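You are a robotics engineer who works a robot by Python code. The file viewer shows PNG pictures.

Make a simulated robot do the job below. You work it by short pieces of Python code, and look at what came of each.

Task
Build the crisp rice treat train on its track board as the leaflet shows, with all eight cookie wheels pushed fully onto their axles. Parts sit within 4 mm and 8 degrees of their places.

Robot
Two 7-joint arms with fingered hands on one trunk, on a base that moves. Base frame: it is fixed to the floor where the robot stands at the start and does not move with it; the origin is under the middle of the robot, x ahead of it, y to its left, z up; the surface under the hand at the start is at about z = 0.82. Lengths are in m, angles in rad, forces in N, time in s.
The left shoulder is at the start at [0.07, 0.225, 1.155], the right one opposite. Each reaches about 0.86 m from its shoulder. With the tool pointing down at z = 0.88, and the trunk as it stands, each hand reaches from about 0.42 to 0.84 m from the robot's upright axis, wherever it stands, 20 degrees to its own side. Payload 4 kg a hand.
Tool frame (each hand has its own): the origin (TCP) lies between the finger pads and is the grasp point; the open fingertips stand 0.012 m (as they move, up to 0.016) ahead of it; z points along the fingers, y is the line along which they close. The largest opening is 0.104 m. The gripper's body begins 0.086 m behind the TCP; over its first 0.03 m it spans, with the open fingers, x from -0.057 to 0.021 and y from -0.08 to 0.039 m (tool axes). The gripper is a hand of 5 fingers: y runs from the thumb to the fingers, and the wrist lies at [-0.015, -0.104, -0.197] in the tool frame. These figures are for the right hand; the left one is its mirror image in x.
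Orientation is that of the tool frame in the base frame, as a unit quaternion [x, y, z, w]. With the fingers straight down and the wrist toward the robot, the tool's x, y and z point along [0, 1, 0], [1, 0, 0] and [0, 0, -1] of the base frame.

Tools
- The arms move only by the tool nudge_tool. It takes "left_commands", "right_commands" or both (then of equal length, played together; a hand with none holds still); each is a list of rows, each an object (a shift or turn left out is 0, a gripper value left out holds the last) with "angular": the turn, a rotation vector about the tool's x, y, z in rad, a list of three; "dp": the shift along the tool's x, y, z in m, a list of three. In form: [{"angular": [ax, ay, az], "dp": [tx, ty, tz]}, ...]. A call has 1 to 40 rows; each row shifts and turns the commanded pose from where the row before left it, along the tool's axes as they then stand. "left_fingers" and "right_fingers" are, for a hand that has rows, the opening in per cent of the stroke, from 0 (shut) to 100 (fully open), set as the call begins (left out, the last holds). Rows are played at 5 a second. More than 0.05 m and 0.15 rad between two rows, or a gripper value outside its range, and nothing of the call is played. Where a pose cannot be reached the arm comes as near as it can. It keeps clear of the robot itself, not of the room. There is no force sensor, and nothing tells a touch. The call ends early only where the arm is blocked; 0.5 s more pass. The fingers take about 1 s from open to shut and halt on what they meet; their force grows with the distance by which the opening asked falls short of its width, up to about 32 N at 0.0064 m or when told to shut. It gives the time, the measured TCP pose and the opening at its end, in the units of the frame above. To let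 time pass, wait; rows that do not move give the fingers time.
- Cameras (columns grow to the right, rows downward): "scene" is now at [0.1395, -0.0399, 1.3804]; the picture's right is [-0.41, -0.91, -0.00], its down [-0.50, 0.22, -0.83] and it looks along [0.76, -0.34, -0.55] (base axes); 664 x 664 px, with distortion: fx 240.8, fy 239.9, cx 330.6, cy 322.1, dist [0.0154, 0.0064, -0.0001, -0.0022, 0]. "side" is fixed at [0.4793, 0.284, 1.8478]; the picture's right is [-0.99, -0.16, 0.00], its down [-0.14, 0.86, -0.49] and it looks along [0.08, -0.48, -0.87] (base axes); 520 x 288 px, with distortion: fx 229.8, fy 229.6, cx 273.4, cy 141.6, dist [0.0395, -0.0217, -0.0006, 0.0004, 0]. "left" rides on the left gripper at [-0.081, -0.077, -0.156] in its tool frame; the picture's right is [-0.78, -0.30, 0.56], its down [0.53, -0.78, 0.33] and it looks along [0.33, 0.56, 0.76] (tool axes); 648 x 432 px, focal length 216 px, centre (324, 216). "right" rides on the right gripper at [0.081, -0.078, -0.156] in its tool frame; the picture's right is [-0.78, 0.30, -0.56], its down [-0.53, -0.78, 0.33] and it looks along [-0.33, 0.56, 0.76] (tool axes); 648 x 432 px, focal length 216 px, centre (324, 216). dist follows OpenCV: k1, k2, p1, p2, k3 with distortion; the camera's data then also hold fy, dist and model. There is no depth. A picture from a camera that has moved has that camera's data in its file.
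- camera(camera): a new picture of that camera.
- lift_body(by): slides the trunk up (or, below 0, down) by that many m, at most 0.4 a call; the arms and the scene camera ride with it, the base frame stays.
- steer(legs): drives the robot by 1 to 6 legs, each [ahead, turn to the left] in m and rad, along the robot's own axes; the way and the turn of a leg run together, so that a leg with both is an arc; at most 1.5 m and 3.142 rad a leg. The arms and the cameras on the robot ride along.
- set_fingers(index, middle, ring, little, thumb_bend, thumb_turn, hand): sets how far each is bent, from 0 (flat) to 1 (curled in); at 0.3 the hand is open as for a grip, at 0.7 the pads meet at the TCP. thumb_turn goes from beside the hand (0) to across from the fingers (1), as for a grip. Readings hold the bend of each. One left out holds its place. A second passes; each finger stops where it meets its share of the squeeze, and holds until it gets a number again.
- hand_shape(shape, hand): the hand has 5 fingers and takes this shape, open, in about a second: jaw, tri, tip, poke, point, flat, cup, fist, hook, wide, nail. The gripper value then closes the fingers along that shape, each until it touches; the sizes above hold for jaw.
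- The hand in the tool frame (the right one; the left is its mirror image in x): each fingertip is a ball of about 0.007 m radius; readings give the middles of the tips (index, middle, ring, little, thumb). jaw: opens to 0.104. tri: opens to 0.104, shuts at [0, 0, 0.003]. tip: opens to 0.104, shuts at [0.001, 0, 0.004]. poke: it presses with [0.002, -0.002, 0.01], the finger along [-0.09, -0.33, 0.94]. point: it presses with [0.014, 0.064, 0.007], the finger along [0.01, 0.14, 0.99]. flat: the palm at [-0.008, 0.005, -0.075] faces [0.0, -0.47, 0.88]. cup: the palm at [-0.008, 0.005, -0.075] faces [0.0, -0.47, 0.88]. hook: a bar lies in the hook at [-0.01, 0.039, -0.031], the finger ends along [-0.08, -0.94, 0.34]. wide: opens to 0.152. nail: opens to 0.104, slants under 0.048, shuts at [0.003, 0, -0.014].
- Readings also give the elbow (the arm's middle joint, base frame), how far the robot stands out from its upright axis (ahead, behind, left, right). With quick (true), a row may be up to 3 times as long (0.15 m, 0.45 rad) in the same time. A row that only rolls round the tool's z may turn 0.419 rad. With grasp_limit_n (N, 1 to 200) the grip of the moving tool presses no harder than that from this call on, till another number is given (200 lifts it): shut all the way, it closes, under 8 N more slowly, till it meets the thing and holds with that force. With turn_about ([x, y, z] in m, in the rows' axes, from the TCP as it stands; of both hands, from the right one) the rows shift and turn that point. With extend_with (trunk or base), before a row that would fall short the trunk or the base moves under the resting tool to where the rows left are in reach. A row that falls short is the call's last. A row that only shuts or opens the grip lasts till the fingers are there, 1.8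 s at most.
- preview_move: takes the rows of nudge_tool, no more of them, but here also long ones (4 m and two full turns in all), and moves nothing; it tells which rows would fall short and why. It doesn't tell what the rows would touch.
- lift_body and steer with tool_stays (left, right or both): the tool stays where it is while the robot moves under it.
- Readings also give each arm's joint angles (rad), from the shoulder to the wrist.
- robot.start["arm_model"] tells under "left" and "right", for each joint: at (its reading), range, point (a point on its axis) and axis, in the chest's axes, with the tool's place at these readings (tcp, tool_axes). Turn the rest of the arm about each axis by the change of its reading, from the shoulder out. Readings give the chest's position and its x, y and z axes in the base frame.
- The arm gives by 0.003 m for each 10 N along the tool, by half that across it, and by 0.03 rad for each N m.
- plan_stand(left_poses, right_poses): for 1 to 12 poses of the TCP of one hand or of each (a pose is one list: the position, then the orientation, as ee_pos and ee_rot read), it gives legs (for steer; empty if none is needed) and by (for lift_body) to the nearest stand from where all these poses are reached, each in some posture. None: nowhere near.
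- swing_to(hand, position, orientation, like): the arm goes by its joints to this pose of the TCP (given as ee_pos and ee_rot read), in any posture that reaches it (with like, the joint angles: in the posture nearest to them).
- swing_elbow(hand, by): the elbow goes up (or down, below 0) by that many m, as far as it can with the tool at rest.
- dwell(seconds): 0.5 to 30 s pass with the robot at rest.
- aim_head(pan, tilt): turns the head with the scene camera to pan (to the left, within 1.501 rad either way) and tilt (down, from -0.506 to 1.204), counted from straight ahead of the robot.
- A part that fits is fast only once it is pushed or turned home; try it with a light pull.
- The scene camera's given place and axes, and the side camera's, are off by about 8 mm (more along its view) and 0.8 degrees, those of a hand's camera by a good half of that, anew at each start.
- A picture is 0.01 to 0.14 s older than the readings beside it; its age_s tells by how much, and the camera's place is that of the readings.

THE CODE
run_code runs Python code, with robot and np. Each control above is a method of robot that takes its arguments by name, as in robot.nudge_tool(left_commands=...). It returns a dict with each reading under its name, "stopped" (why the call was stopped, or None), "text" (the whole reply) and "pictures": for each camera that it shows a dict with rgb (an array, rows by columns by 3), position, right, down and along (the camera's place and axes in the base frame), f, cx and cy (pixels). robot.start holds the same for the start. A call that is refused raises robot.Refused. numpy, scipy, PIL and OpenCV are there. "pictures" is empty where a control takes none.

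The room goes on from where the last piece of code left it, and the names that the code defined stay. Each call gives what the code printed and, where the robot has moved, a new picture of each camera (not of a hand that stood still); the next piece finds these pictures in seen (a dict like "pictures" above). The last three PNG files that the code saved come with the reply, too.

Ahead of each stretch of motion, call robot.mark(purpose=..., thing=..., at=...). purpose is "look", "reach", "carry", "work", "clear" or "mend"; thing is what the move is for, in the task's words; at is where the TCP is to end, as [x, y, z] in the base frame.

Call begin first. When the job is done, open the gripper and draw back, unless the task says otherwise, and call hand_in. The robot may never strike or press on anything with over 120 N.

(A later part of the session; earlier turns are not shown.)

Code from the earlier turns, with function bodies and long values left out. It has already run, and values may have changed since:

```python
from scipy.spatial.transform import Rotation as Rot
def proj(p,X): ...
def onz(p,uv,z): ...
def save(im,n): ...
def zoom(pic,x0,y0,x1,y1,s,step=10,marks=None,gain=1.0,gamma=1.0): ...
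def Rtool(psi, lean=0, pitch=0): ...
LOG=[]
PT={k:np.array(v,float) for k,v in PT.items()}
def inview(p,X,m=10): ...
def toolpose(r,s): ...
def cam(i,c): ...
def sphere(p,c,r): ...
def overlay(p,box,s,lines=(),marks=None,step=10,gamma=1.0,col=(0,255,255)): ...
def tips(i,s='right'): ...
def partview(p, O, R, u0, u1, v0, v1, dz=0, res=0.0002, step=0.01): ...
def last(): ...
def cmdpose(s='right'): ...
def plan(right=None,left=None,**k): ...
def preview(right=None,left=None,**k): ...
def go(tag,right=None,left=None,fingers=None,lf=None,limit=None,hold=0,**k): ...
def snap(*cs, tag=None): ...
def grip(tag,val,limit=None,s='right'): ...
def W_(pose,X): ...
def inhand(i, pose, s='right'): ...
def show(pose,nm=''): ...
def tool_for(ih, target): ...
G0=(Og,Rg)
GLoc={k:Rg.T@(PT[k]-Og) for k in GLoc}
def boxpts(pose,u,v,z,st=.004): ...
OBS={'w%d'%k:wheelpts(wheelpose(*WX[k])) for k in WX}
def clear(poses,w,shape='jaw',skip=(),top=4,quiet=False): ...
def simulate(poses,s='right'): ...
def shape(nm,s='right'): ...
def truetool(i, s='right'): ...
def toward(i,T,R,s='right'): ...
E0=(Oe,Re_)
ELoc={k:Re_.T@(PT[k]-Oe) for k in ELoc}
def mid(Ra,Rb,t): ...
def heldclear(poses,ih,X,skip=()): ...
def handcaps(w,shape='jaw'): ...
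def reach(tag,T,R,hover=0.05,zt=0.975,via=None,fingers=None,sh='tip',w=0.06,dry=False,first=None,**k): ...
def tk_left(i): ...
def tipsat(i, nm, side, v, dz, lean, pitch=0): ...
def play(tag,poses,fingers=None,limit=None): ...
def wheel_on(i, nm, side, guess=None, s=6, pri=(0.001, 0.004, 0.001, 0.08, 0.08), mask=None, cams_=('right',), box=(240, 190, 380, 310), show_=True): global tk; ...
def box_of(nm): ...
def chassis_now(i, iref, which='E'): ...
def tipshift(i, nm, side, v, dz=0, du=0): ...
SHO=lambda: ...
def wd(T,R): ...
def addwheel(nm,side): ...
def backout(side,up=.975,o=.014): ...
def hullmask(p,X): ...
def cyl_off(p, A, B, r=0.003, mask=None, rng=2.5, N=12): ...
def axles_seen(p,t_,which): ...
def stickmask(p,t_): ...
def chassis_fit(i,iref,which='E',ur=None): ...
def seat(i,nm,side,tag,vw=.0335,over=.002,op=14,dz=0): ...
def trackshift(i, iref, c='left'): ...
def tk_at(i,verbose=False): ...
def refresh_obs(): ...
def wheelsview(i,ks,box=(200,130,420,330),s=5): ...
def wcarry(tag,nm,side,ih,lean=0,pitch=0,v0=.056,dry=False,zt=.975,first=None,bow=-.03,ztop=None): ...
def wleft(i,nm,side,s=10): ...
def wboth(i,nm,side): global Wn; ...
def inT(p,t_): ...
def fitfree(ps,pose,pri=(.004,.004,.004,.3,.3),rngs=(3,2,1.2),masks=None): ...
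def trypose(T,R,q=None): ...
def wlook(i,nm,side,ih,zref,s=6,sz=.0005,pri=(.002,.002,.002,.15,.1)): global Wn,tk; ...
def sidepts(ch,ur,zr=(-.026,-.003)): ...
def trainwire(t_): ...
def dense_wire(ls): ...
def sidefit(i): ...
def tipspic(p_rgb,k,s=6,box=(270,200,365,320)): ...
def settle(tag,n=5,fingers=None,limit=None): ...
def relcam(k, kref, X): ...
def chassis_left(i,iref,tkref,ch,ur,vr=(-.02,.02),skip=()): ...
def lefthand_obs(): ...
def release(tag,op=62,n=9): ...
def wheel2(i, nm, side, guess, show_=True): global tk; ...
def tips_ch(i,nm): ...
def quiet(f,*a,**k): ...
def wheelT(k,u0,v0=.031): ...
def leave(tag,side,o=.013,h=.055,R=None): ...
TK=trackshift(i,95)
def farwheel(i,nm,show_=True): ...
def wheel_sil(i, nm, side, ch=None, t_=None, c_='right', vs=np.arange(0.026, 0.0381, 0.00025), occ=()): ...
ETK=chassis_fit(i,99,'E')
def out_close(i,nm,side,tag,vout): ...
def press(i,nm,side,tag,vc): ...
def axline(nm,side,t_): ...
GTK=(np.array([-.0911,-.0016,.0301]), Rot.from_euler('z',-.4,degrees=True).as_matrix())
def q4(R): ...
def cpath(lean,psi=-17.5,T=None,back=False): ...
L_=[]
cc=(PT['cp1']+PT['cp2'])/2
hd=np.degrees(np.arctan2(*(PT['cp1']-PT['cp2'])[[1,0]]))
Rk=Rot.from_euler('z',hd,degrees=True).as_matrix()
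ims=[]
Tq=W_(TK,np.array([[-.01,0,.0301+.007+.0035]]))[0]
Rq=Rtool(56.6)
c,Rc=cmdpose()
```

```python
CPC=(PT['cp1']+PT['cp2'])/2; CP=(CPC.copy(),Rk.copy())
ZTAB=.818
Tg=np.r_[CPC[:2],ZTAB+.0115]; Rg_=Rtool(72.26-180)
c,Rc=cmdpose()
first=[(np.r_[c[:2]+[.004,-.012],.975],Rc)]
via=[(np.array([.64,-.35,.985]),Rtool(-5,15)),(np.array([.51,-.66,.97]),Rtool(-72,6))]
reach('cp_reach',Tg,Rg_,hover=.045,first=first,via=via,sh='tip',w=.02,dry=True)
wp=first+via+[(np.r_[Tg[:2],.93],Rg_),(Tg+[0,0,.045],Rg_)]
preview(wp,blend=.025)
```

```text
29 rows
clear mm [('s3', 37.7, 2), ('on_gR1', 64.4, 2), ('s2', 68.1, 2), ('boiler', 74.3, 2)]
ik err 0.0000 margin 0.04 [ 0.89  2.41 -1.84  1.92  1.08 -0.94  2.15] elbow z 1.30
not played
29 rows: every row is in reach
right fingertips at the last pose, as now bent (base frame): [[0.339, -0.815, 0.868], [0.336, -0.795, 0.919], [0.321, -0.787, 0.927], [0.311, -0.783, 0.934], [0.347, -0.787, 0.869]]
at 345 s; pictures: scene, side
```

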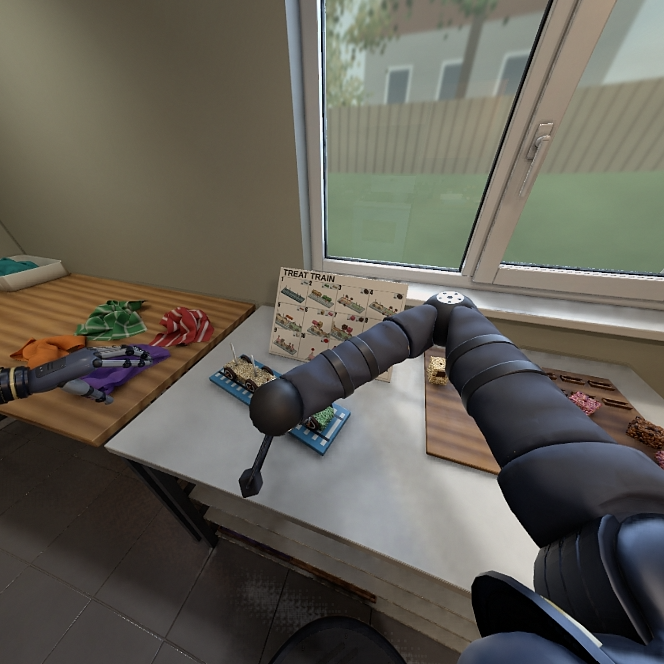

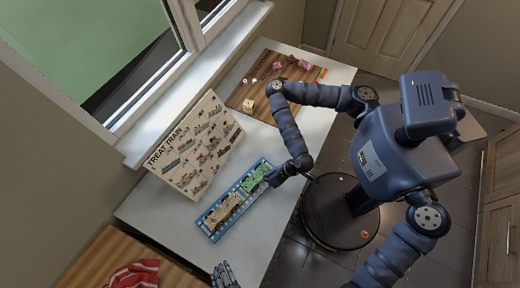

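```python
robot.mark(purpose='reach',thing='orange coupling',at=[float(x) for x in Tg])
reach('cp_reach',Tg,Rg_,hover=.045,first=first,via=via,sh='tip',w=.104,fingers=100)
shape('tri')
i=snap('right','left','scene'); iCh=i
print(i, tips(i))
```

```text
29 rows
clear mm [('s3', 23.3, 2), ('s2', 39.2, 2), ('on_gF1', 62.0, 2), ('on_gR1', 65.7, 2)]
ik err 0.0000 margin 0.04 [ 0.89  2.41 -1.84  1.92  1.08 -0.94  2.15] elbow z 1.30
cp_reach right t 350.9 fk [ 0.3445 -0.8021  0.8738] fk-cmd [ 4.3  1.2 -0.7] ee-cmd [ 2.6  0.7 -1.7] rot fk [-0.9  3.7 -2.2] ee [-1.7  2.3 -3.5] w 0.0968 
   q [1.464, 2.525, -1.841, 1.913, 0.883, -1.365, 1.861] elbow [0.0809, -0.6178, 1.1757] chest z 1.1528
shape tri right t 351.9 fk [ 0.346  -0.8022  0.8734] fk-cmd [ 5.8  1.3 -1.1] ee-cmd [ 2.7  0.7 -2.2] rot fk [-0.8 -1.2 -0.4] ee [0.6 4.  0.5] w 0.0958 
   q [1.468, 2.525, -1.841, 1.913, 0.881, -1.363, 1.861] elbow [0.0809, -0.6178, 1.1757] chest z 1.1528
   tips [[0.009, 0.0572, 0.0029], [-0.0104, 0.0543, 0.0044], [-0.0247, -0.0063, -0.0554], [-0.0362, -0.0081, -0.062], [-0.0009, -0.0585, 0.0014]] [0.31, 0.34, 0.95, 0.96, 0.33, 0.97]
150 [[ 0.3371 -0.8594  0.8705]
 [ 0.3195 -0.8507  0.869 ]
 [ 0.3243 -0.7886  0.9288]
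 [ 0.3139 -0.7833  0.9354]
 [ 0.363  -0.7462  0.872 ]]
at 352 s; pictures: scene, right, side
```

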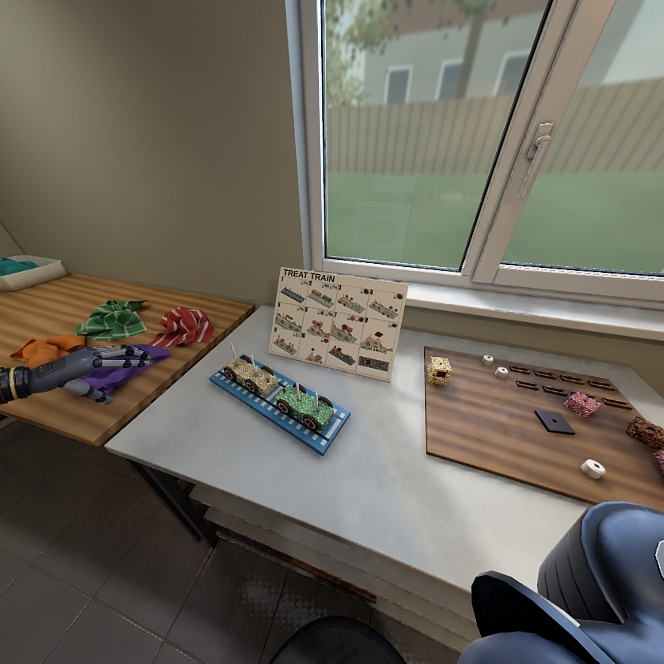

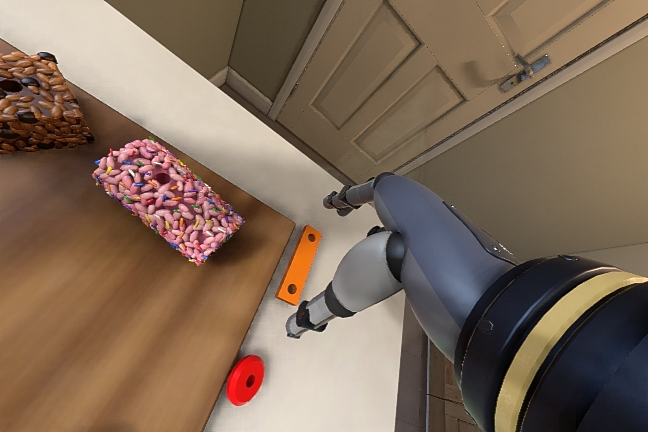

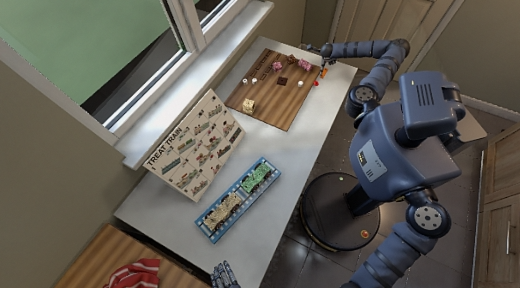

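```python
from scipy.optimize import least_squares
from scipy.ndimage import map_coordinates, gaussian_filter
def P2(p,X): return np.asarray(proj(p,np.atleast_2d(X)))
def boxedges(lo,hi,st=.003,trim=.002):
    E=[]
    for ax in range(3):
        o=[a for a in range(3) if a!=ax]
        for s0 in (0,1):
            for s1 in (0,1):
                n=max(2,int((hi[ax]-lo[ax]-2*trim)/st)+1); X=np.zeros((n,3)); X[:,ax]=np.linspace(lo[ax]+trim,hi[ax]-trim,n)
                X[:,o[0]]=(lo,hi)[s0][o[0]]; X[:,o[1]]=(lo,hi)[s1][o[1]]
                t=np.zeros(3); t[ax]=1; n0=np.zeros(3); n0[o[0]]=2*s0-1; n1=np.zeros(3); n1[o[1]]=2*s1-1
                E.append((X,t,n0,n1))
    return E
def box_vis(p,pose,lo,hi,sil_only=False,**k):
    c=pose[1].T@(p['position']-pose[0]); X=[];Tn=[];S=[]
    for x,t,n0,n1 in boxedges(lo,hi,**k):
        f0=(c-x.mean(0))@n0>0; f1=(c-x.mean(0))@n1>0
        if f0!=f1 or (f0 and f1 and not sil_only): X.append(x); Tn.append(np.tile(t,(len(x),1))); S+= [f0!=f1]*len(x)
    return np.vstack(X),np.vstack(Tn),np.array(S)
def circpts(c,r,N=20):
    a=np.linspace(0,2*np.pi,N,endpoint=False)
    return np.c_[c[0]+r*np.cos(a),c[1]+r*np.sin(a),np.full(N,c[2])],np.c_[-np.sin(a),np.cos(a),0*a]
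def emeas(p,pose,X,Tn,rng=2.5,mask=None,minst=6,F=None):
    F=gaussian_filter(p['rgb'].astype(np.float32),(.6,.6,0)) if F is None else F
    uv=P2(p,W_(pose,X)); t=P2(p,W_(pose,X+Tn*2e-4))-uv; t/=np.linalg.norm(t,axis=1)[:,None]+1e-12; n=np.c_[-t[:,1],t[:,0]]
    ss=np.arange(-rng-.5,rng+.51,.25); G=0
    for dt in (-.7,0,.7):
        q=uv[:,None]+ss[None,:,None]*n[:,None]+dt*t[:,None]
        V=np.stack([map_coordinates(F[...,c],[q[...,1],q[...,0]],order=1,mode='nearest') for c in range(F.shape[2])],-1)
        G=G+(V[:,4:]-V[:,:-4])/3
    g=np.linalg.norm(G,axis=-1); s=ss[2:-2]; k=np.argmax(g*np.exp(-.5*(s/(rng*1.5))**2),1)
    ok=(k>0)&(k<len(s)-1)&(g[np.arange(len(k)),k]>minst); k=np.clip(k,1,len(s)-2); j=np.arange(len(k))
    a,b,c=g[j,k-1],g[j,k],g[j,k+1]; d=s[k]+.25*np.clip(.5*(a-c)/np.minimum(a-2*b+c,-1e-6),-1,1)
    H,W=F.shape[:2]; ok&=(uv[:,0]>3)&(uv[:,0]<W-4)&(uv[:,1]>3)&(uv[:,1]<H-4)
    if mask is not None: ok&=~(mask[np.clip(uv[:,1].round().astype(int),0,H-1),np.clip(uv[:,0].round().astype(int),0,W-1)]>0)
    return X[ok],(uv+d[:,None]*n)[ok],n[ok]
def pertL(pose,d): return (pose[0]+pose[1]@d[:3], pose[1]@Rot.from_rotvec(d[3:6]).as_matrix())
def efit(views,pose,model,pri,rngs=(4,2.5,1.5),extra=None,verbose=True,sig=.3):
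    # views: [(p,mask)], model(p,pose)->X,Tn ; priors in the part's own axes
    d=np.zeros(6); pri=np.array(pri,float)
    Fs=[gaussian_filter(p['rgb'].astype(np.float32),(.6,.6,0)) for p,_ in views]
    for rng in rngs:
        cur=pertL(pose,d); M=[emeas(p,cur,*model(p,cur),rng=rng,mask=m,F=F) for (p,m),F in zip(views,Fs)]
        def f(d,raw=False):
            q=pertL(pose,d); e=np.concatenate([((P2(p,W_(q,X))-uv)*n).sum(1) for (p,_),(X,uv,n) in zip(views,M) if len(X)])
            if raw: return e
            e=e/sig; e=np.sign(e)*np.sqrt(2*(np.sqrt(1+e*e)-1))*.6
            return np.r_[e,d/pri,extra(q) if extra else []]
        s=least_squares(f,d,x_scale=[1e-3]*3+[1e-2]*3); d=s.x
    e=f(d,True); sd=np.sqrt(np.diag(np.linalg.inv(s.jac.T@s.jac)))
    if verbose: print('efit n',[len(m[0]) for m in M],'mad %.2f'%np.median(abs(e)),'d',np.round(d*1e3,1),'sd',np.round(sd*1e3,1))
    return pertL(pose,d)
CPD=dict(L=.042,W=.0115,H=.008,r=.004)
def cpmodel(p,pose):
    X,Tn,S=box_vis(p,pose,(-CPD['L'],-CPD['W'],-CPD['H']),(CPD['L'],CPD['W'],0))
    for u in (-.03,.03):
        a,b=circpts((u,0,0),CPD['r'],14); X=np.vstack([X,a]); Tn=np.vstack([Tn,b])
    return X,Tn
def boxwire(lo,hi): return [np.array([e[0][0],e[0][-1]]) for e in boxedges(lo,hi,trim=0)]
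def cpwire(pose):
    L=[W_(pose,l) for l in boxwire((-CPD['L'],-CPD['W'],-CPD['H']),(CPD['L'],CPD['W'],0))]
    for u in (-.03,.03):
        a=circpts((u,0,0),CPD['r'],24)[0]; L.append(W_(pose,np.vstack([a,a[:1]])))
    return L
p=cam(iCh,'right')
h1=onz(p,(292,289),.8258); h2=onz(p,(311.5,237.5),.8258); print(h1,h2,np.linalg.norm(h1-h2))
c0=(h1+h2)/2; hd=np.degrees(np.arctan2(*(h1-h2)[[1,0]]))
CP1=efit([(p,None)],(c0,Rot.from_euler('z',hd,degrees=True).as_matrix()),cpmodel,(.004,.004,.002,.004,.004,.05))
show(CP1,'coupling')
save(np.hstack([zoom(p,265,215,335,315,8),overlay(p,(265,215,335,315),8,lines=cpwire(CP1))]),'a.png')
```

```text
[ 0.35   -0.7754  0.8258] [ 0.332  -0.8331  0.8258] 0.060393861505808104
efit n [133] mad 0.33 d [-0.3  0.3 -1.1 -1.   2.6 -0.3] sd [0.2 0.2 0.6 3.9 3.9 3.3]
coupling [ 0.3406 -0.8044  0.8247] ypr [72.72  0.15 -0.06]
at 352 s; pictures: a.png
```

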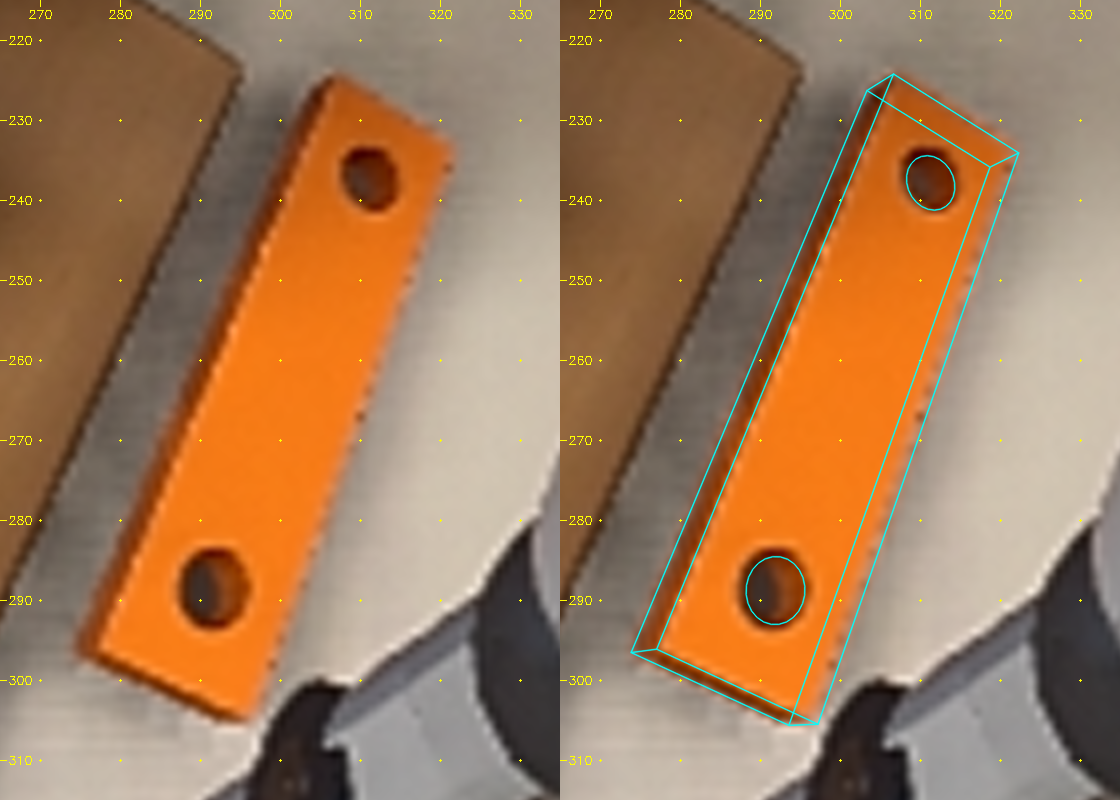

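```python
def cpscore(pose):
    X,uv,n=emeas(p,pose,*cpmodel(p,pose),rng=1.5); e=((P2(p,W_(pose,X))-uv)*n).sum(1); return np.mean(np.minimum(abs(e),1))
best=None
for it in range(2):
  for key,vals in (('r',np.arange(.004,.0052,.0002)),('W',np.arange(.0105,.0122,.00025)),('L',np.arange(.041,.0431,.00025)),('H',np.arange(.006,.0091,.0005))):
    sc=[]
    for v_ in vals:
        CPD[key]=v_; q=efit([(p,None)],CP1,cpmodel,(.004,.004,.002,.004,.004,.05),rngs=(1.5,1.5),verbose=False); sc.append(cpscore(q))
    CPD[key]=float(vals[int(np.argmin(sc))]); print(key,round(CPD[key],5),np.round(sc,3))
CP1=efit([(p,None)],CP1,cpmodel,(.004,.004,.002,.004,.004,.05),rngs=(1.5,1.5)); show(CP1,'coupling')
print(toolpose(LOG[iCh],'right')[0], truetool(iCh)[0], cmdpose()[0])
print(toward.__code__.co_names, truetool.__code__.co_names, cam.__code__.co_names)
```

```text
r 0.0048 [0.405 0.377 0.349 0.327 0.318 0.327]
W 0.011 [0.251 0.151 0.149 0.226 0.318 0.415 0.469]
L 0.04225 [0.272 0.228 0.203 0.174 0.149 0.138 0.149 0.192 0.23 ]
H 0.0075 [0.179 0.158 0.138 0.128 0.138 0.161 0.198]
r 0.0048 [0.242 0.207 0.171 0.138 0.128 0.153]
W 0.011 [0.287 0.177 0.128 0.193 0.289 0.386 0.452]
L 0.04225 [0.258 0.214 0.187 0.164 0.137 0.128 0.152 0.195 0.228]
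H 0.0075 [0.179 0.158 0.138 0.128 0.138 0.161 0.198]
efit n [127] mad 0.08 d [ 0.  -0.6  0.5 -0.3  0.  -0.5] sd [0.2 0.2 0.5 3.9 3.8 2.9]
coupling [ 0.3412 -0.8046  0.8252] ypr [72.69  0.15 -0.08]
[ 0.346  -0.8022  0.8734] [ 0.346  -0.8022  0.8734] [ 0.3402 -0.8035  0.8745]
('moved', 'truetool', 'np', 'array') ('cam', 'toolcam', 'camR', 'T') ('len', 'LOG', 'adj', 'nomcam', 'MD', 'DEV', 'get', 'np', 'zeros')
at 352 s; pictures: none, as the robot has not moved
```

```python
Rg_=Rtool(72.69-180)
Tg=np.r_[CP1[0][:2],.8177+.0123]-Rg_@np.array([-.0005,-.001,0])
tg=toward(iCh,Tg,Rg_); print(np.round(tg[0],4))
c,Rc=cmdpose()
wp=[(np.r_[tg[0][:2],tg[0][2]+.02],tg[1]),tg]
preview(wp,v=.06)
r=go('cp_down',right=wp,v=.06,blend=.01)
i=snap('right'); iCd=i
p=cam(i,'right')
CP2=efit([(p,None)],CP1,cpmodel,(.004,.004,.002,.004,.004,.05)); show(CP2,'coupling')
tp=tips(i); print('tips in coupling frame mm\n',np.round((tp-CP2[0])@CP2[1]*1e3,1)[[0,1,4]])
save(overlay(p,(270,170,380,350),5,lines=cpwire(CP2)+[sphere(p,t,.007) for t in tp[[0,1,4]]]),'a.png')
```

```text
[ 0.3356 -0.807   0.8311]
6 rows: every row is in reach
right fingertips at the last pose, as now bent (base frame): [[0.33, -0.862, 0.825], [0.312, -0.858, 0.825], [0.316, -0.791, 0.884], [0.306, -0.787, 0.891], [0.356, -0.748, 0.827]]
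cp_down right t 353.9 fk [ 0.3391 -0.8053  0.8311] fk-cmd [4.8 1.7 0. ] ee-cmd [ 4.8  0.8 -0.8] rot fk [-6.3 -1.3 -0.9] ee [-6.8 -0.3 -1.3] w 0.0982 
   q [1.325, 2.429, -2.0, 1.864, 0.871, -1.148, 2.046] elbow [0.115, -0.6292, 1.205] chest z 1.1564
efit n [125] mad 0.10 d [-0.6  1.2  0.1 -0.5 -0.5 -2.1] sd [0.2 0.2 0.4 3.8 3.7 2.7]
coupling [ 0.3398 -0.8048  0.8254] ypr [72.57  0.12 -0.11]
tips in coupling frame mm
 [[-57.3  -8.7   1.3]
 [-60.8   9.6   2. ]
 [ 57.8   1.5   4.2]]
at 354 s; pictures: scene, right, side, a.png
```

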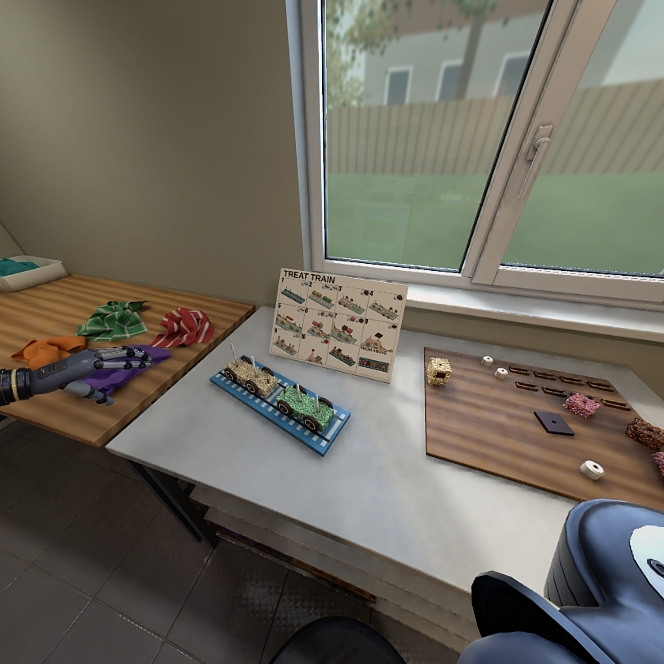

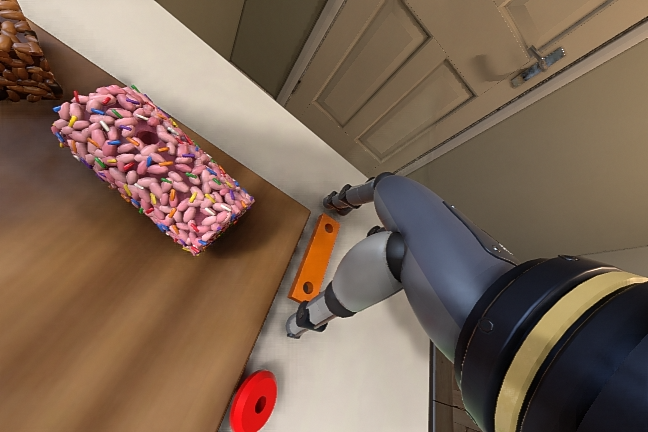

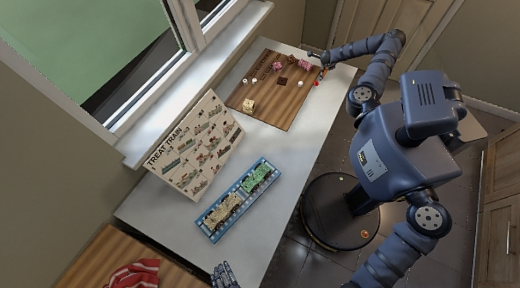

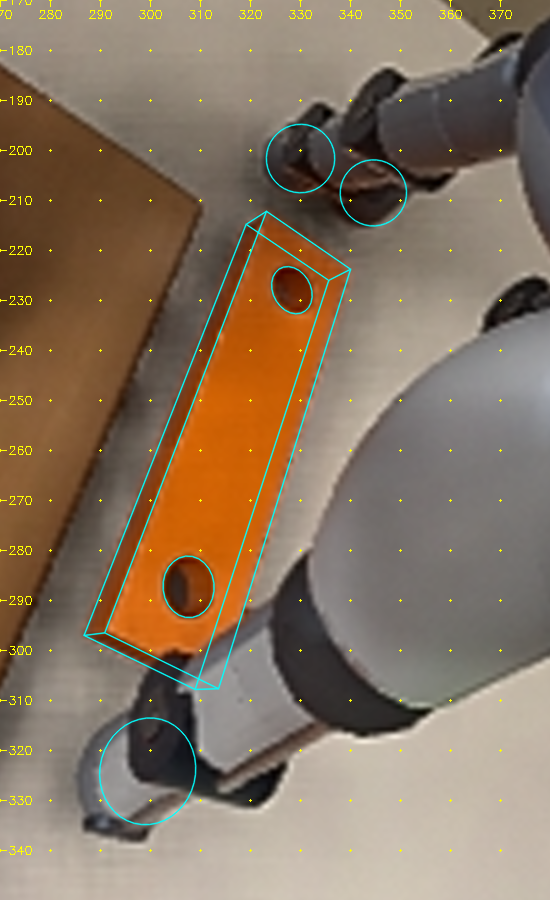

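```python
c,Rc=cmdpose()
dR=Rot.from_rotvec(CP2[1][:,1]*np.radians(.75)).as_matrix()   # lowers the +u (thumb) end
tg=(c+CP2[1]@np.array([.0004,-.0007,-.003]),dR@Rc)
r=go('cp_down2',right=[tg],v=.02)
i=snap('right'); p=cam(i,'right')
CP2=efit([(p,None)],CP1,cpmodel,(.004,.004,.002,.004,.004,.05)); show(CP2,'coupling')
tp=tips(i); print('tips in coupling frame mm\n',np.round((tp-CP2[0])@CP2[1]*1e3,1)[[0,1,4]])
save(overlay(p,(270,170,380,350),5,lines=cpwire(CP2)+[sphere(p,t,.007) for t in tp[[0,1,4]]]),'a.png')
```

```text
cp_down2 right t 354.6 fk [ 0.3383 -0.804   0.8292] fk-cmd [4.1 1.4 1.1] ee-cmd [5.4 0.2 2.4] rot fk [-10.2   0.9  -2.5] ee [-9.5  2.1 -1.6] w 0.103 
   q [1.297, 2.414, -2.005, 1.871, 0.86, -1.143, 2.084] elbow [0.1174, -0.6328, 1.2088] chest z 1.1542
efit n [125] mad 0.14 d [-0.6  2.5 -0.6 -0.8 -0.5 -3.6] sd [0.2 0.2 0.4 3.8 3.7 2.8]
coupling [ 0.3386 -0.8043  0.8247] ypr [72.49  0.12 -0.13]
tips in coupling frame mm
 [[-56.5  -8.8   1. ]
 [-59.8   9.5   2.5]
 [ 58.7   1.4   1.9]]
at 355 s; pictures: scene, right, side, a.png
```

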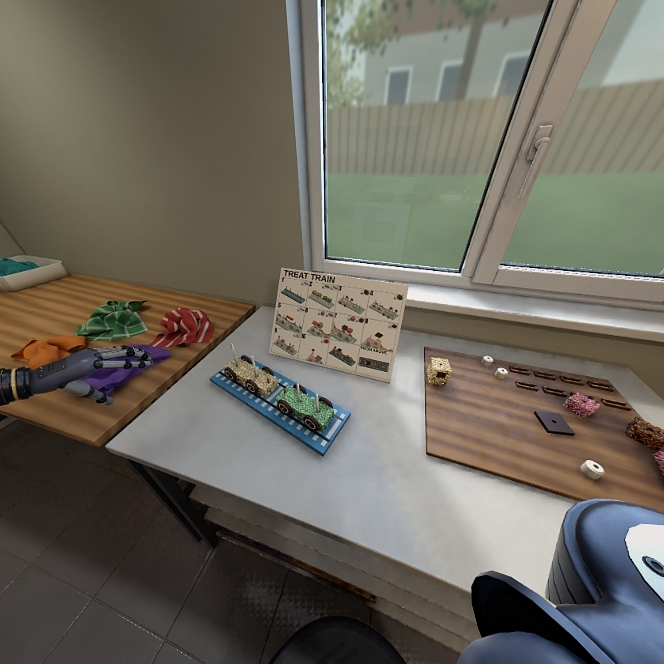

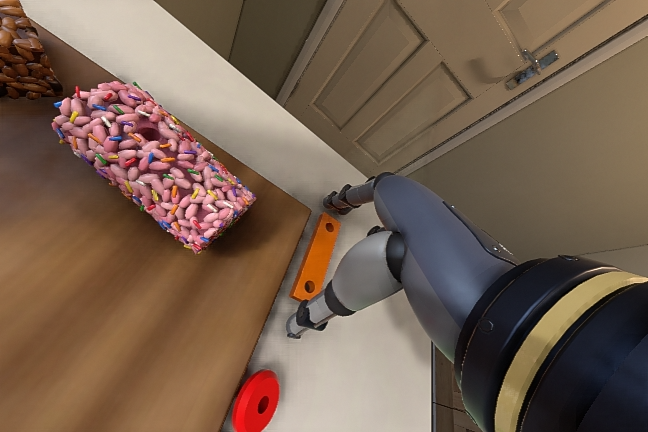

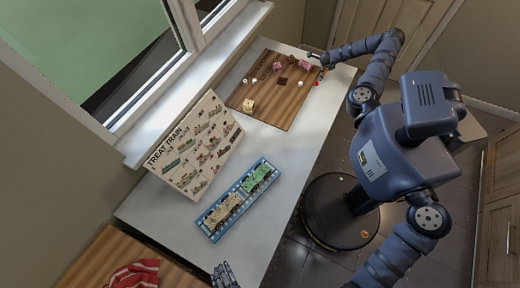

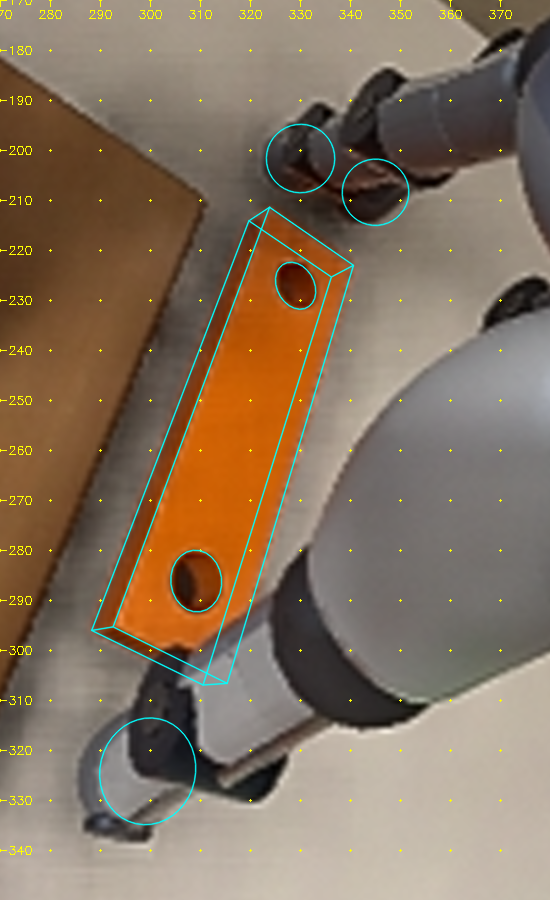

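```python
r=grip('cp_grip',0,12)
r=settle('cp_grip2',3)
i=snap('right'); p=cam(i,'right'); iCg=i
CP3=efit([(p,None)],CP2,cpmodel,(.004,.004,.002,.02,.02,.05)); show(CP3,'coupling')
tp=tips(i); print('tips in coupling frame mm\n',np.round((tp-CP3[0])@CP3[1]*1e3,1)[[0,1,4]])
save(overlay(p,(270,170,380,350),5,lines=cpwire(CP3)+[sphere(p,t,.007) for t in tp[[0,1,4]]]),'a.png')
```

```text
cp_grip right t 355.3 fk [ 0.338  -0.8034  0.8294] fk-cmd [3.8 1.6 1.3] ee-cmd [4.6 0.3 1.9] rot fk [-6.8  0.5 -1.6] ee [-7.8 -0.2 -1.5] w 0.0919 
   q [1.297, 2.416, -2.004, 1.871, 0.864, -1.141, 2.079] elbow [0.118, -0.6328, 1.2085] chest z 1.1542
   tips [[0.0083, 0.0504, 0.0045], [-0.009, 0.0573, 0.0027], [-0.0247, -0.0063, -0.0554], [-0.0362, -0.0081, -0.062], [0.0003, -0.0547, 0.0026]] [0.35, 0.32, 0.95, 0.96, 0.39, 0.98]
cp_grip2 t 356.2 w 0.0848 tips [[0.0072, 0.0565, 0.004], [-0.001, -0.0476, 0.0028]] [0.32, 0.37, 0.95, 0.96, 0.41, 0.99]
efit n [128] mad 0.10 d [-0.2 -1.1 -0.2 -1.4 -0.9  4.1] sd [ 0.3  0.3  0.7 11.1  8.8  4.6]
coupling [ 0.3396 -0.8049  0.8245] ypr [72.72  0.07 -0.2 ]
tips in coupling frame mm
 [[-54.7  -6.7   2.4]
 [-47.8   9.4   2.7]
 [ 49.4   1.3   2.6]]
at 356 s; pictures: scene, right, side, a.png
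```

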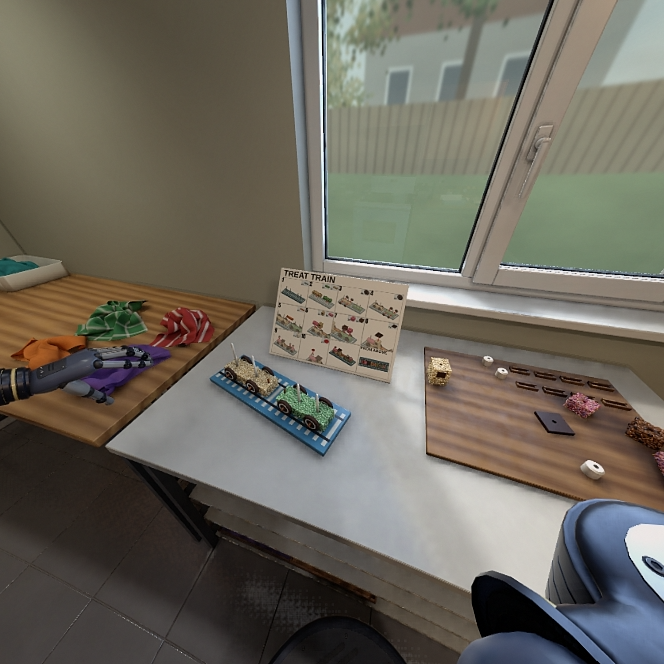

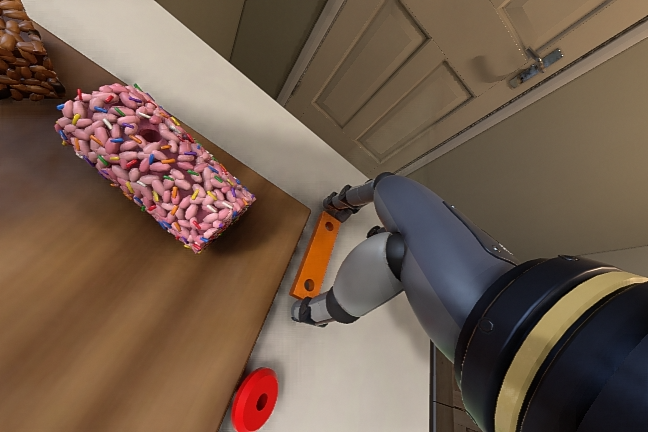

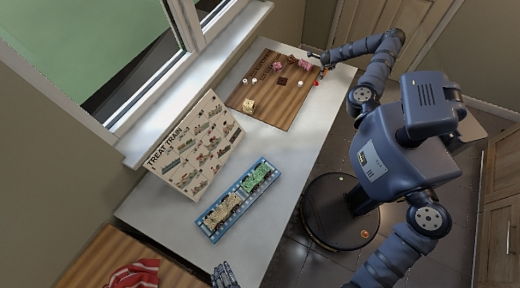

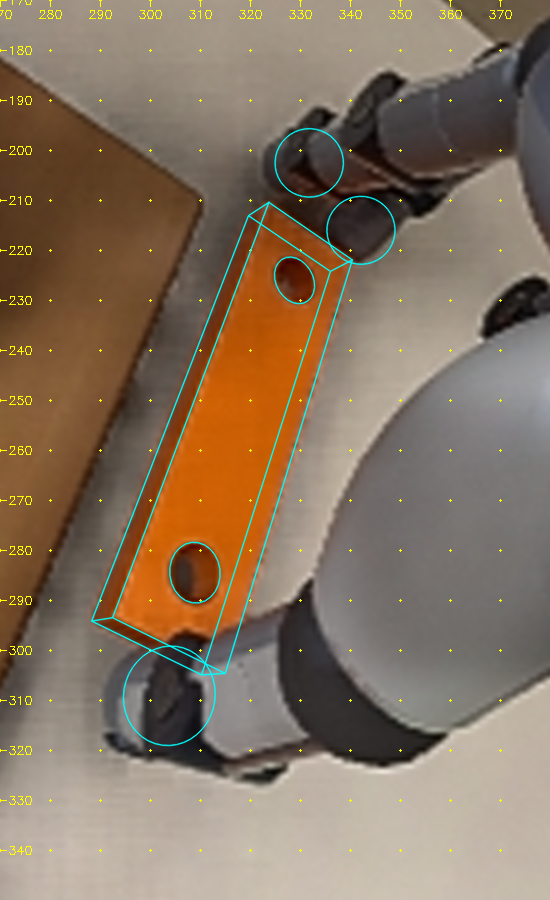

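```python
c,Rc=cmdpose()
robot.mark(purpose='carry',thing='orange coupling',at=[float(x) for x in W_(TK,np.array([[-.01,0,.042]]))[0]])
r=play('cp_ease',[(c+[0,0,.0008],Rc),(c+[0,0,.0016],Rc)]+[(c+[0,0,.0016],Rc)]*4)
i=snap('right'); p=cam(i,'right'); iCg=i
CP3=efit([(p,None)],CP3,cpmodel,(.004,.004,.002,.03,.03,.05)); show(CP3,'coupling')
tp=tips(i); print('tips in coupling frame mm\n',np.round((tp-CP3[0])@CP3[1]*1e3,1)[[0,1,4]])
save(overlay(p,(270,170,380,350),5,lines=cpwire(CP3)+[sphere(p,t,.007) for t in tp[[0,1,4]]]),'a.png')
```

```text
cp_ease right t 357.5 fk [ 0.3391 -0.8025  0.8309] fk-cmd [3.4 2.5 1.2] ee-cmd [4.  1.7 1.5] rot fk [ 4.7 -4.5 -1.7] ee [ 4.  -2.  -1.7] w 0.0827 
   q [1.295, 2.423, -1.997, 1.871, 0.88, -1.134, 2.065] elbow [0.1145, -0.6294, 1.2102] chest z 1.1544
efit n [130] mad 0.13 d [-0.4  0.5  0.5  2.2 -3.6 -9.8] sd [ 0.3  0.3  0.7 12.6  9.5  4.7]
coupling [ 0.339  -0.8052  0.8249] ypr [72.16 -0.14 -0.08]
tips in coupling frame mm
 [[-47.8  -7.9   1.3]
 [-47.1   8.3   3.9]
 [ 47.1   0.4   3.3]]
at 358 s; pictures: scene, side, a.png
```

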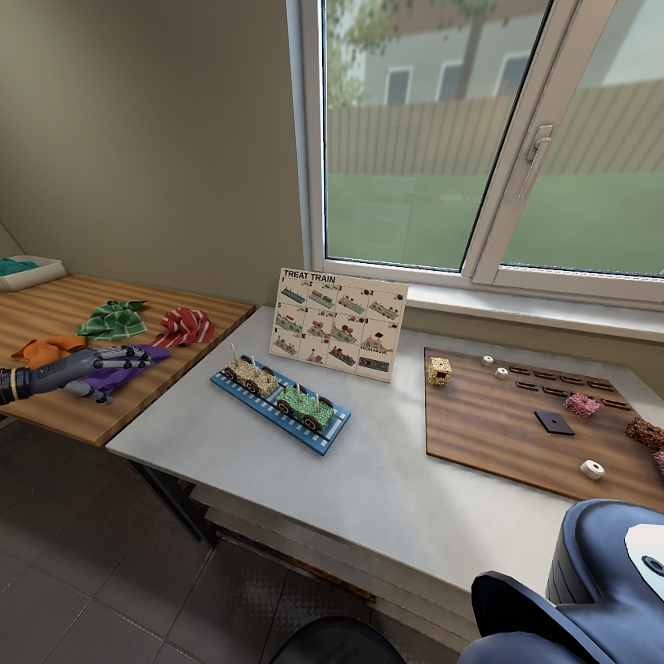

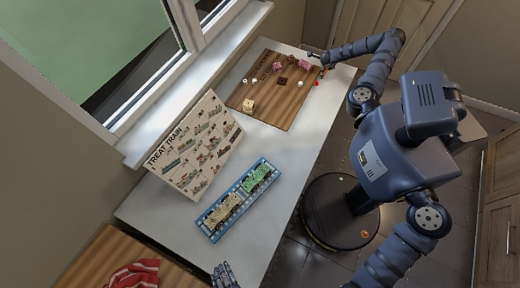

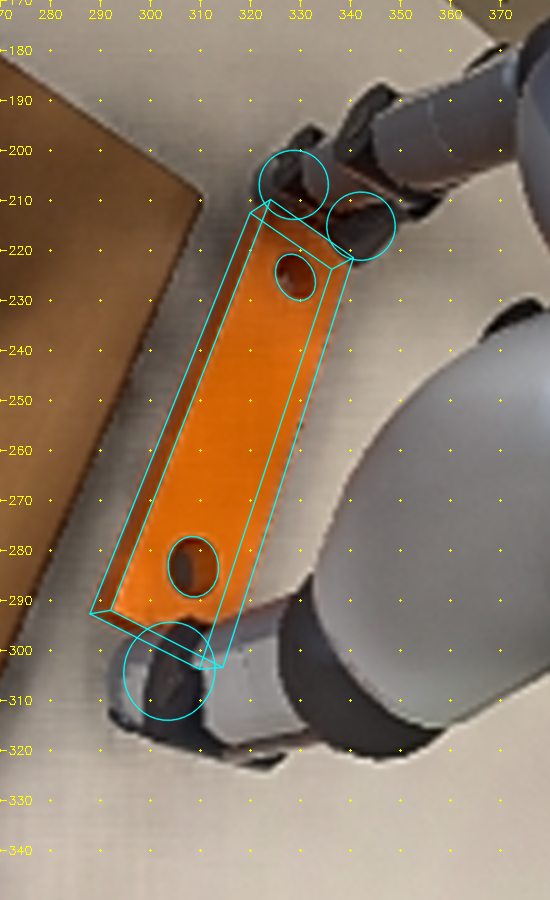

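```python
c,Rc=cmdpose()
zs=[-.0013,-.0026,-.0026,-.0026,-.0026,-.001,.002,.008,.016,.024,.030]
r=play('cp_lift',[(c+[0,0,z],Rc) for z in zs])
i=snap('right'); p=cam(i,'right')
IHc=inhand(iCg,CP3); print(IHc[0])
tl=truetool(i); guess=(tl[0]+tl[1]@IHc[0],tl[1]@IHc[1])
CP4=efit([(p,None)],guess,cpmodel,(.004,.004,.003,.1,.05,.05)); show(CP4,'coupling')
tp=tips(i); print('tips in coupling frame mm\n',np.round((tp-CP4[0])@CP4[1]*1e3,1)[[0,1,4]])
save(overlay(p,(270,170,380,350),5,lines=cpwire(CP4)+[sphere(p,t,.007) for t in tp[[0,1,4]]]),'a.png')
```

```text
cp_lift right t 360.1 fk [ 0.3384 -0.8035  0.8569] fk-cmd [ 3.   3.9 -2.8] ee-cmd [ 3.3  4.9 -1.4] rot fk [ 3.5 -0.6 -1.9] ee [ 0.4  0.6 -1.3] w 0.0829 
   q [1.248, 2.459, -1.915, 1.906, 0.929, -1.164, 2.025] elbow [0.1095, -0.6242, 1.2238] chest z 1.1545
[0.0007 0.0026 0.006 ]
efit n [122] mad 0.19 d [  1.2  -3.1   2.8 348.9 -33.7  -4.3] sd [ 0.3  0.3  0.7 17.1 11.1  3.5]
coupling [ 0.3415 -0.8059  0.8536] ypr [71.56 -1.85 20.11]
tips in coupling frame mm
 [[-49.   -5.    1.9]
 [-47.3  10.7  -2.3]
 [ 45.8   3.4  -2.2]]
at 360 s; pictures: scene, right, side, a.png
```

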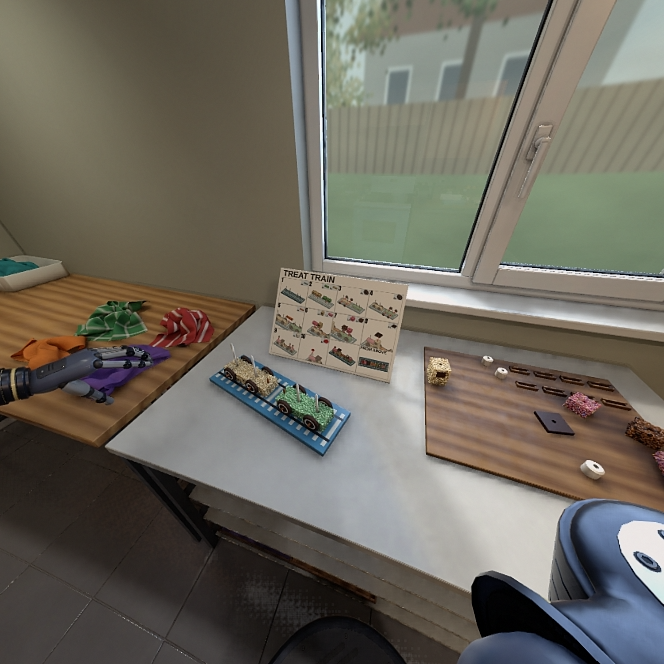

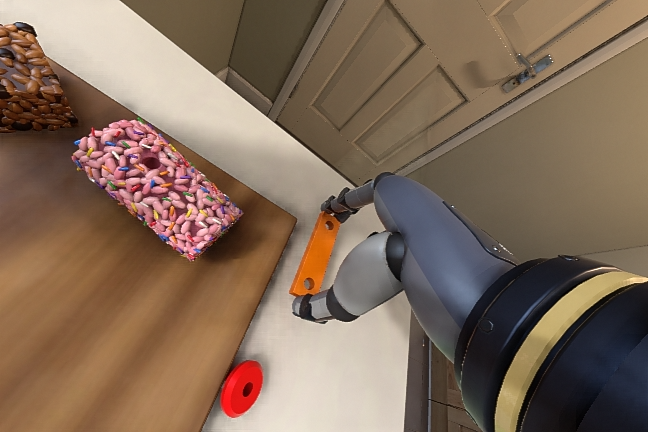

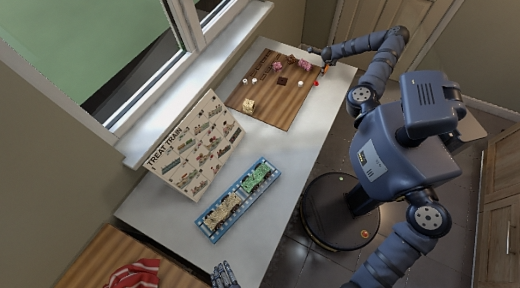

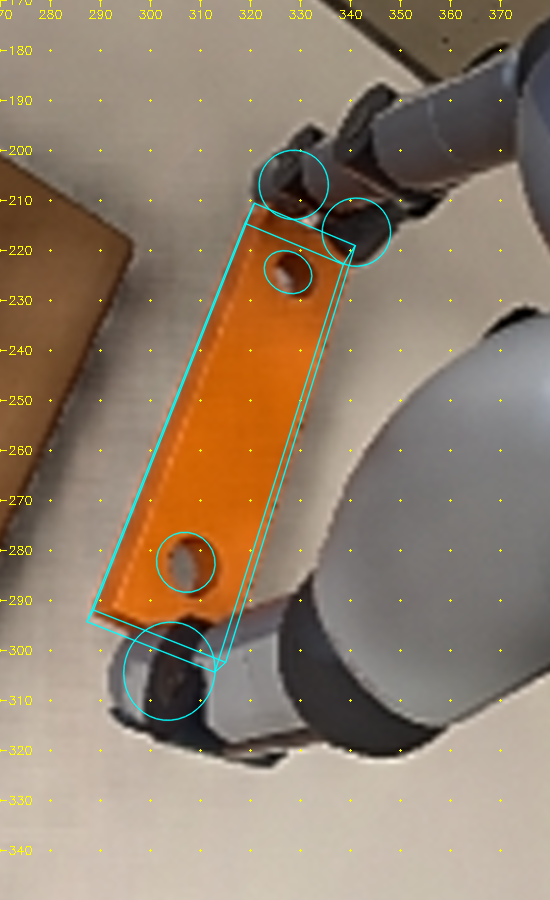

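```python
iCl=i
CP4=efit([(p,None)],guess,cpmodel,(.003,.003,.002,.05,.03,.03),rngs=(1.6,1.3,1.2)); show(CP4,'coupling')
tp=tips(i); print('tips in coupling frame mm\n',np.round((tp-CP4[0])@CP4[1]*1e3,1)[[0,1,4]])
IHc=inhand(i,CP4); print(np.round(IHc[0]*1e3,1)); print(np.round(IHc[1],3))
save(overlay(p,(270,170,380,350),5,lines=cpwire(CP4)),'a.png')
print('E0',E0,'G0',G0 if 'G0' in globals() else None); print(ELoc); print(GLoc)
print(ETK,GTK)
```

```text
efit n [128] mad 0.13 d [-0.2 -0.1 -0.1 26.  -0.5  3.4] sd [ 0.3  0.3  0.6 14.   9.7  4.6]
coupling [ 0.3382 -0.8063  0.8508] ypr [72.33 -0.04  1.6 ]
tips in coupling frame mm
 [[-47.6  -7.7   1.6]
 [-45.8   8.6   2.6]
 [ 47.3   0.4   3.3]]
[0.7 2.7 6.1]
[[ 0.005 -1.     0.026]
 [-1.    -0.004  0.01 ]
 [-0.01  -0.026 -1.   ]]
E0 (array([ 0.5701, -0.5594,  0.8601]), array([[-0.9374, -0.3484,  0.    ],
       [ 0.3484, -0.9374,  0.    ],
       [ 0.    ,  0.    ,  1.    ]])) G0 (array([ 0.3119, -0.647 ,  0.8481]), array([[ 0.3081, -0.9513,  0.    ],
       [ 0.9513,  0.3081,  0.    ],
       [ 0.    ,  0.    ,  1.    ]]))
{'eh1': array([0., 0., 0.]), 'eh2': array([-0.0819,  0.    ,  0.0001]), 'eaFl': array([-0.0054, -0.0444, -0.0046]), 'eaFr': array([-0.0047,  0.0437, -0.0057]), 'eaRl': array([-0.0946, -0.0437, -0.0048]), 'eaRr': array([-0.0945,  0.044 , -0.0052]), 'epeg': array([-0.1296,  0.0002,  0.0168])}
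{'gaFn': array([ 0.0244,  0.045 , -0.0051]), 'gaFf': array([ 0.0253, -0.0437, -0.0052]), 'gaRn': array([-0.0597,  0.0442, -0.0048]), 'gaRf': array([-0.0587, -0.0435, -0.0049]), 'gpeg': array([0.0499, 0.0008, 0.0182]), 'gh2': array([-0.0582,  0.    , -0.0002]), 'gh1': array([0., 0., 0.])}
(array([0.1505, 0.0011, 0.0301]), array([[ 0.9996, -0.0269, -0.    ],
       [ 0.0269,  0.9996, -0.    ],
       [-0.    , -0.    ,  1.    ]])) (array([-0.0911, -0.0016,  0.0301]), array([[ 1.   ,  0.007,  0.   ],
       [-0.007,  1.   , -0.   ],
       [-0.   ,  0.   ,  1.   ]]))
at 360 s; pictures: a.png
```

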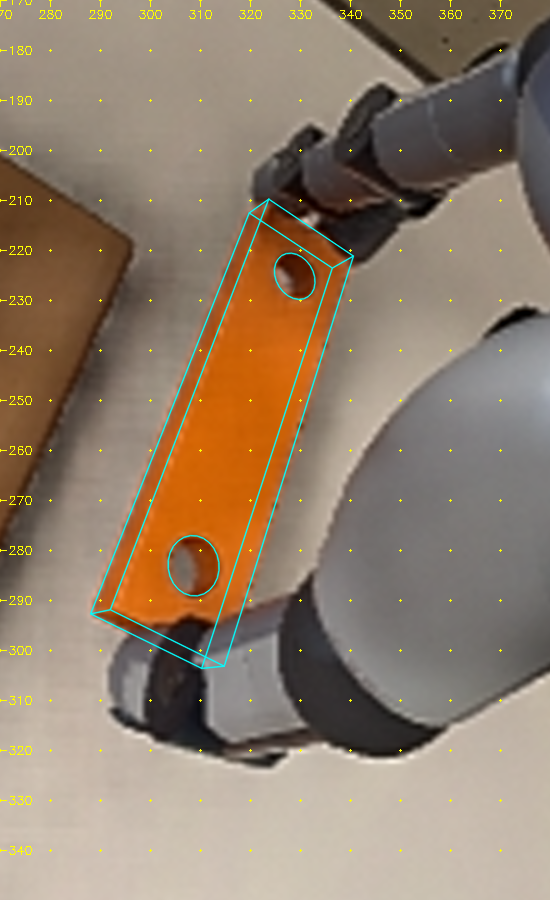

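```python
def pegs():
    return W_(ETK,np.array([[-.1296,.0002,0]]))[0], W_(GTK,np.array([[.0499,.0008,0]]))[0]
def cptarget(h,tk=None,pg=None):
    tk=tk or TK; e,g=pg or pegs(); m=(e+g)/2; yaw=np.arctan2(*(g-e)[[1,0]])
    loc=(np.r_[m[:2],.0301+CPD['H']+h],Rot.from_euler('z',yaw).as_matrix())
    return (tk[0]+tk[1]@loc[0],tk[1]@loc[1])
Tq,Rq=tool_for(IHc,cptarget(.075)); print(np.round(Tq,4))
Tq=Tq-np.array([.003,.003,-.001])
c,Rc=cmdpose()
wp=[(np.r_[c[:2]+[.005,.005],.925],Rc),(np.array([.50,-.66,.965]),Rtool(-72,4)),(np.array([.63,-.34,.985]),Rtool(-3,6)),(np.r_[Tq[:2]-[.004,.01],.985],Rq),(Tq,Rq)]
pl=plan(wp,blend=.025)['right']; print(len(pl)); clear(pl[1:],.084,'tri'); simulate(pl)
XC=boxpts((np.zeros(3),np.eye(3)),(-.042,.042),(-.011,.011),(-.0075,0))
heldclear(pl[2:],IHc,XC)
preview(wp,blend=.025)
```

```text
[0.6675 0.0151 0.9528]
27
clear mm [('s2', 19.8, 14), ('s1', 26.8, 1), ('s3', 50.4, 14), ('engine', 61.4, 2)]
ik err 0.0000 margin 0.06 [ 1.32  0.64 -1.24  1.68  1.13 -1.17  0.47] elbow z 1.09
held clear mm [('s2', 31.9), ('s1', 37.4), ('s3', 46.6), ('engine', 59.0)]
27 rows: every row is in reach
right fingertips at the last pose, as now bent (base frame): [[0.69, 0.061, 0.948], [0.703, 0.051, 0.949], [0.689, -0.005, 1.018], [0.697, -0.013, 1.022], [0.643, -0.022, 0.949]]
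at 360 s; pictures: scene, side
```

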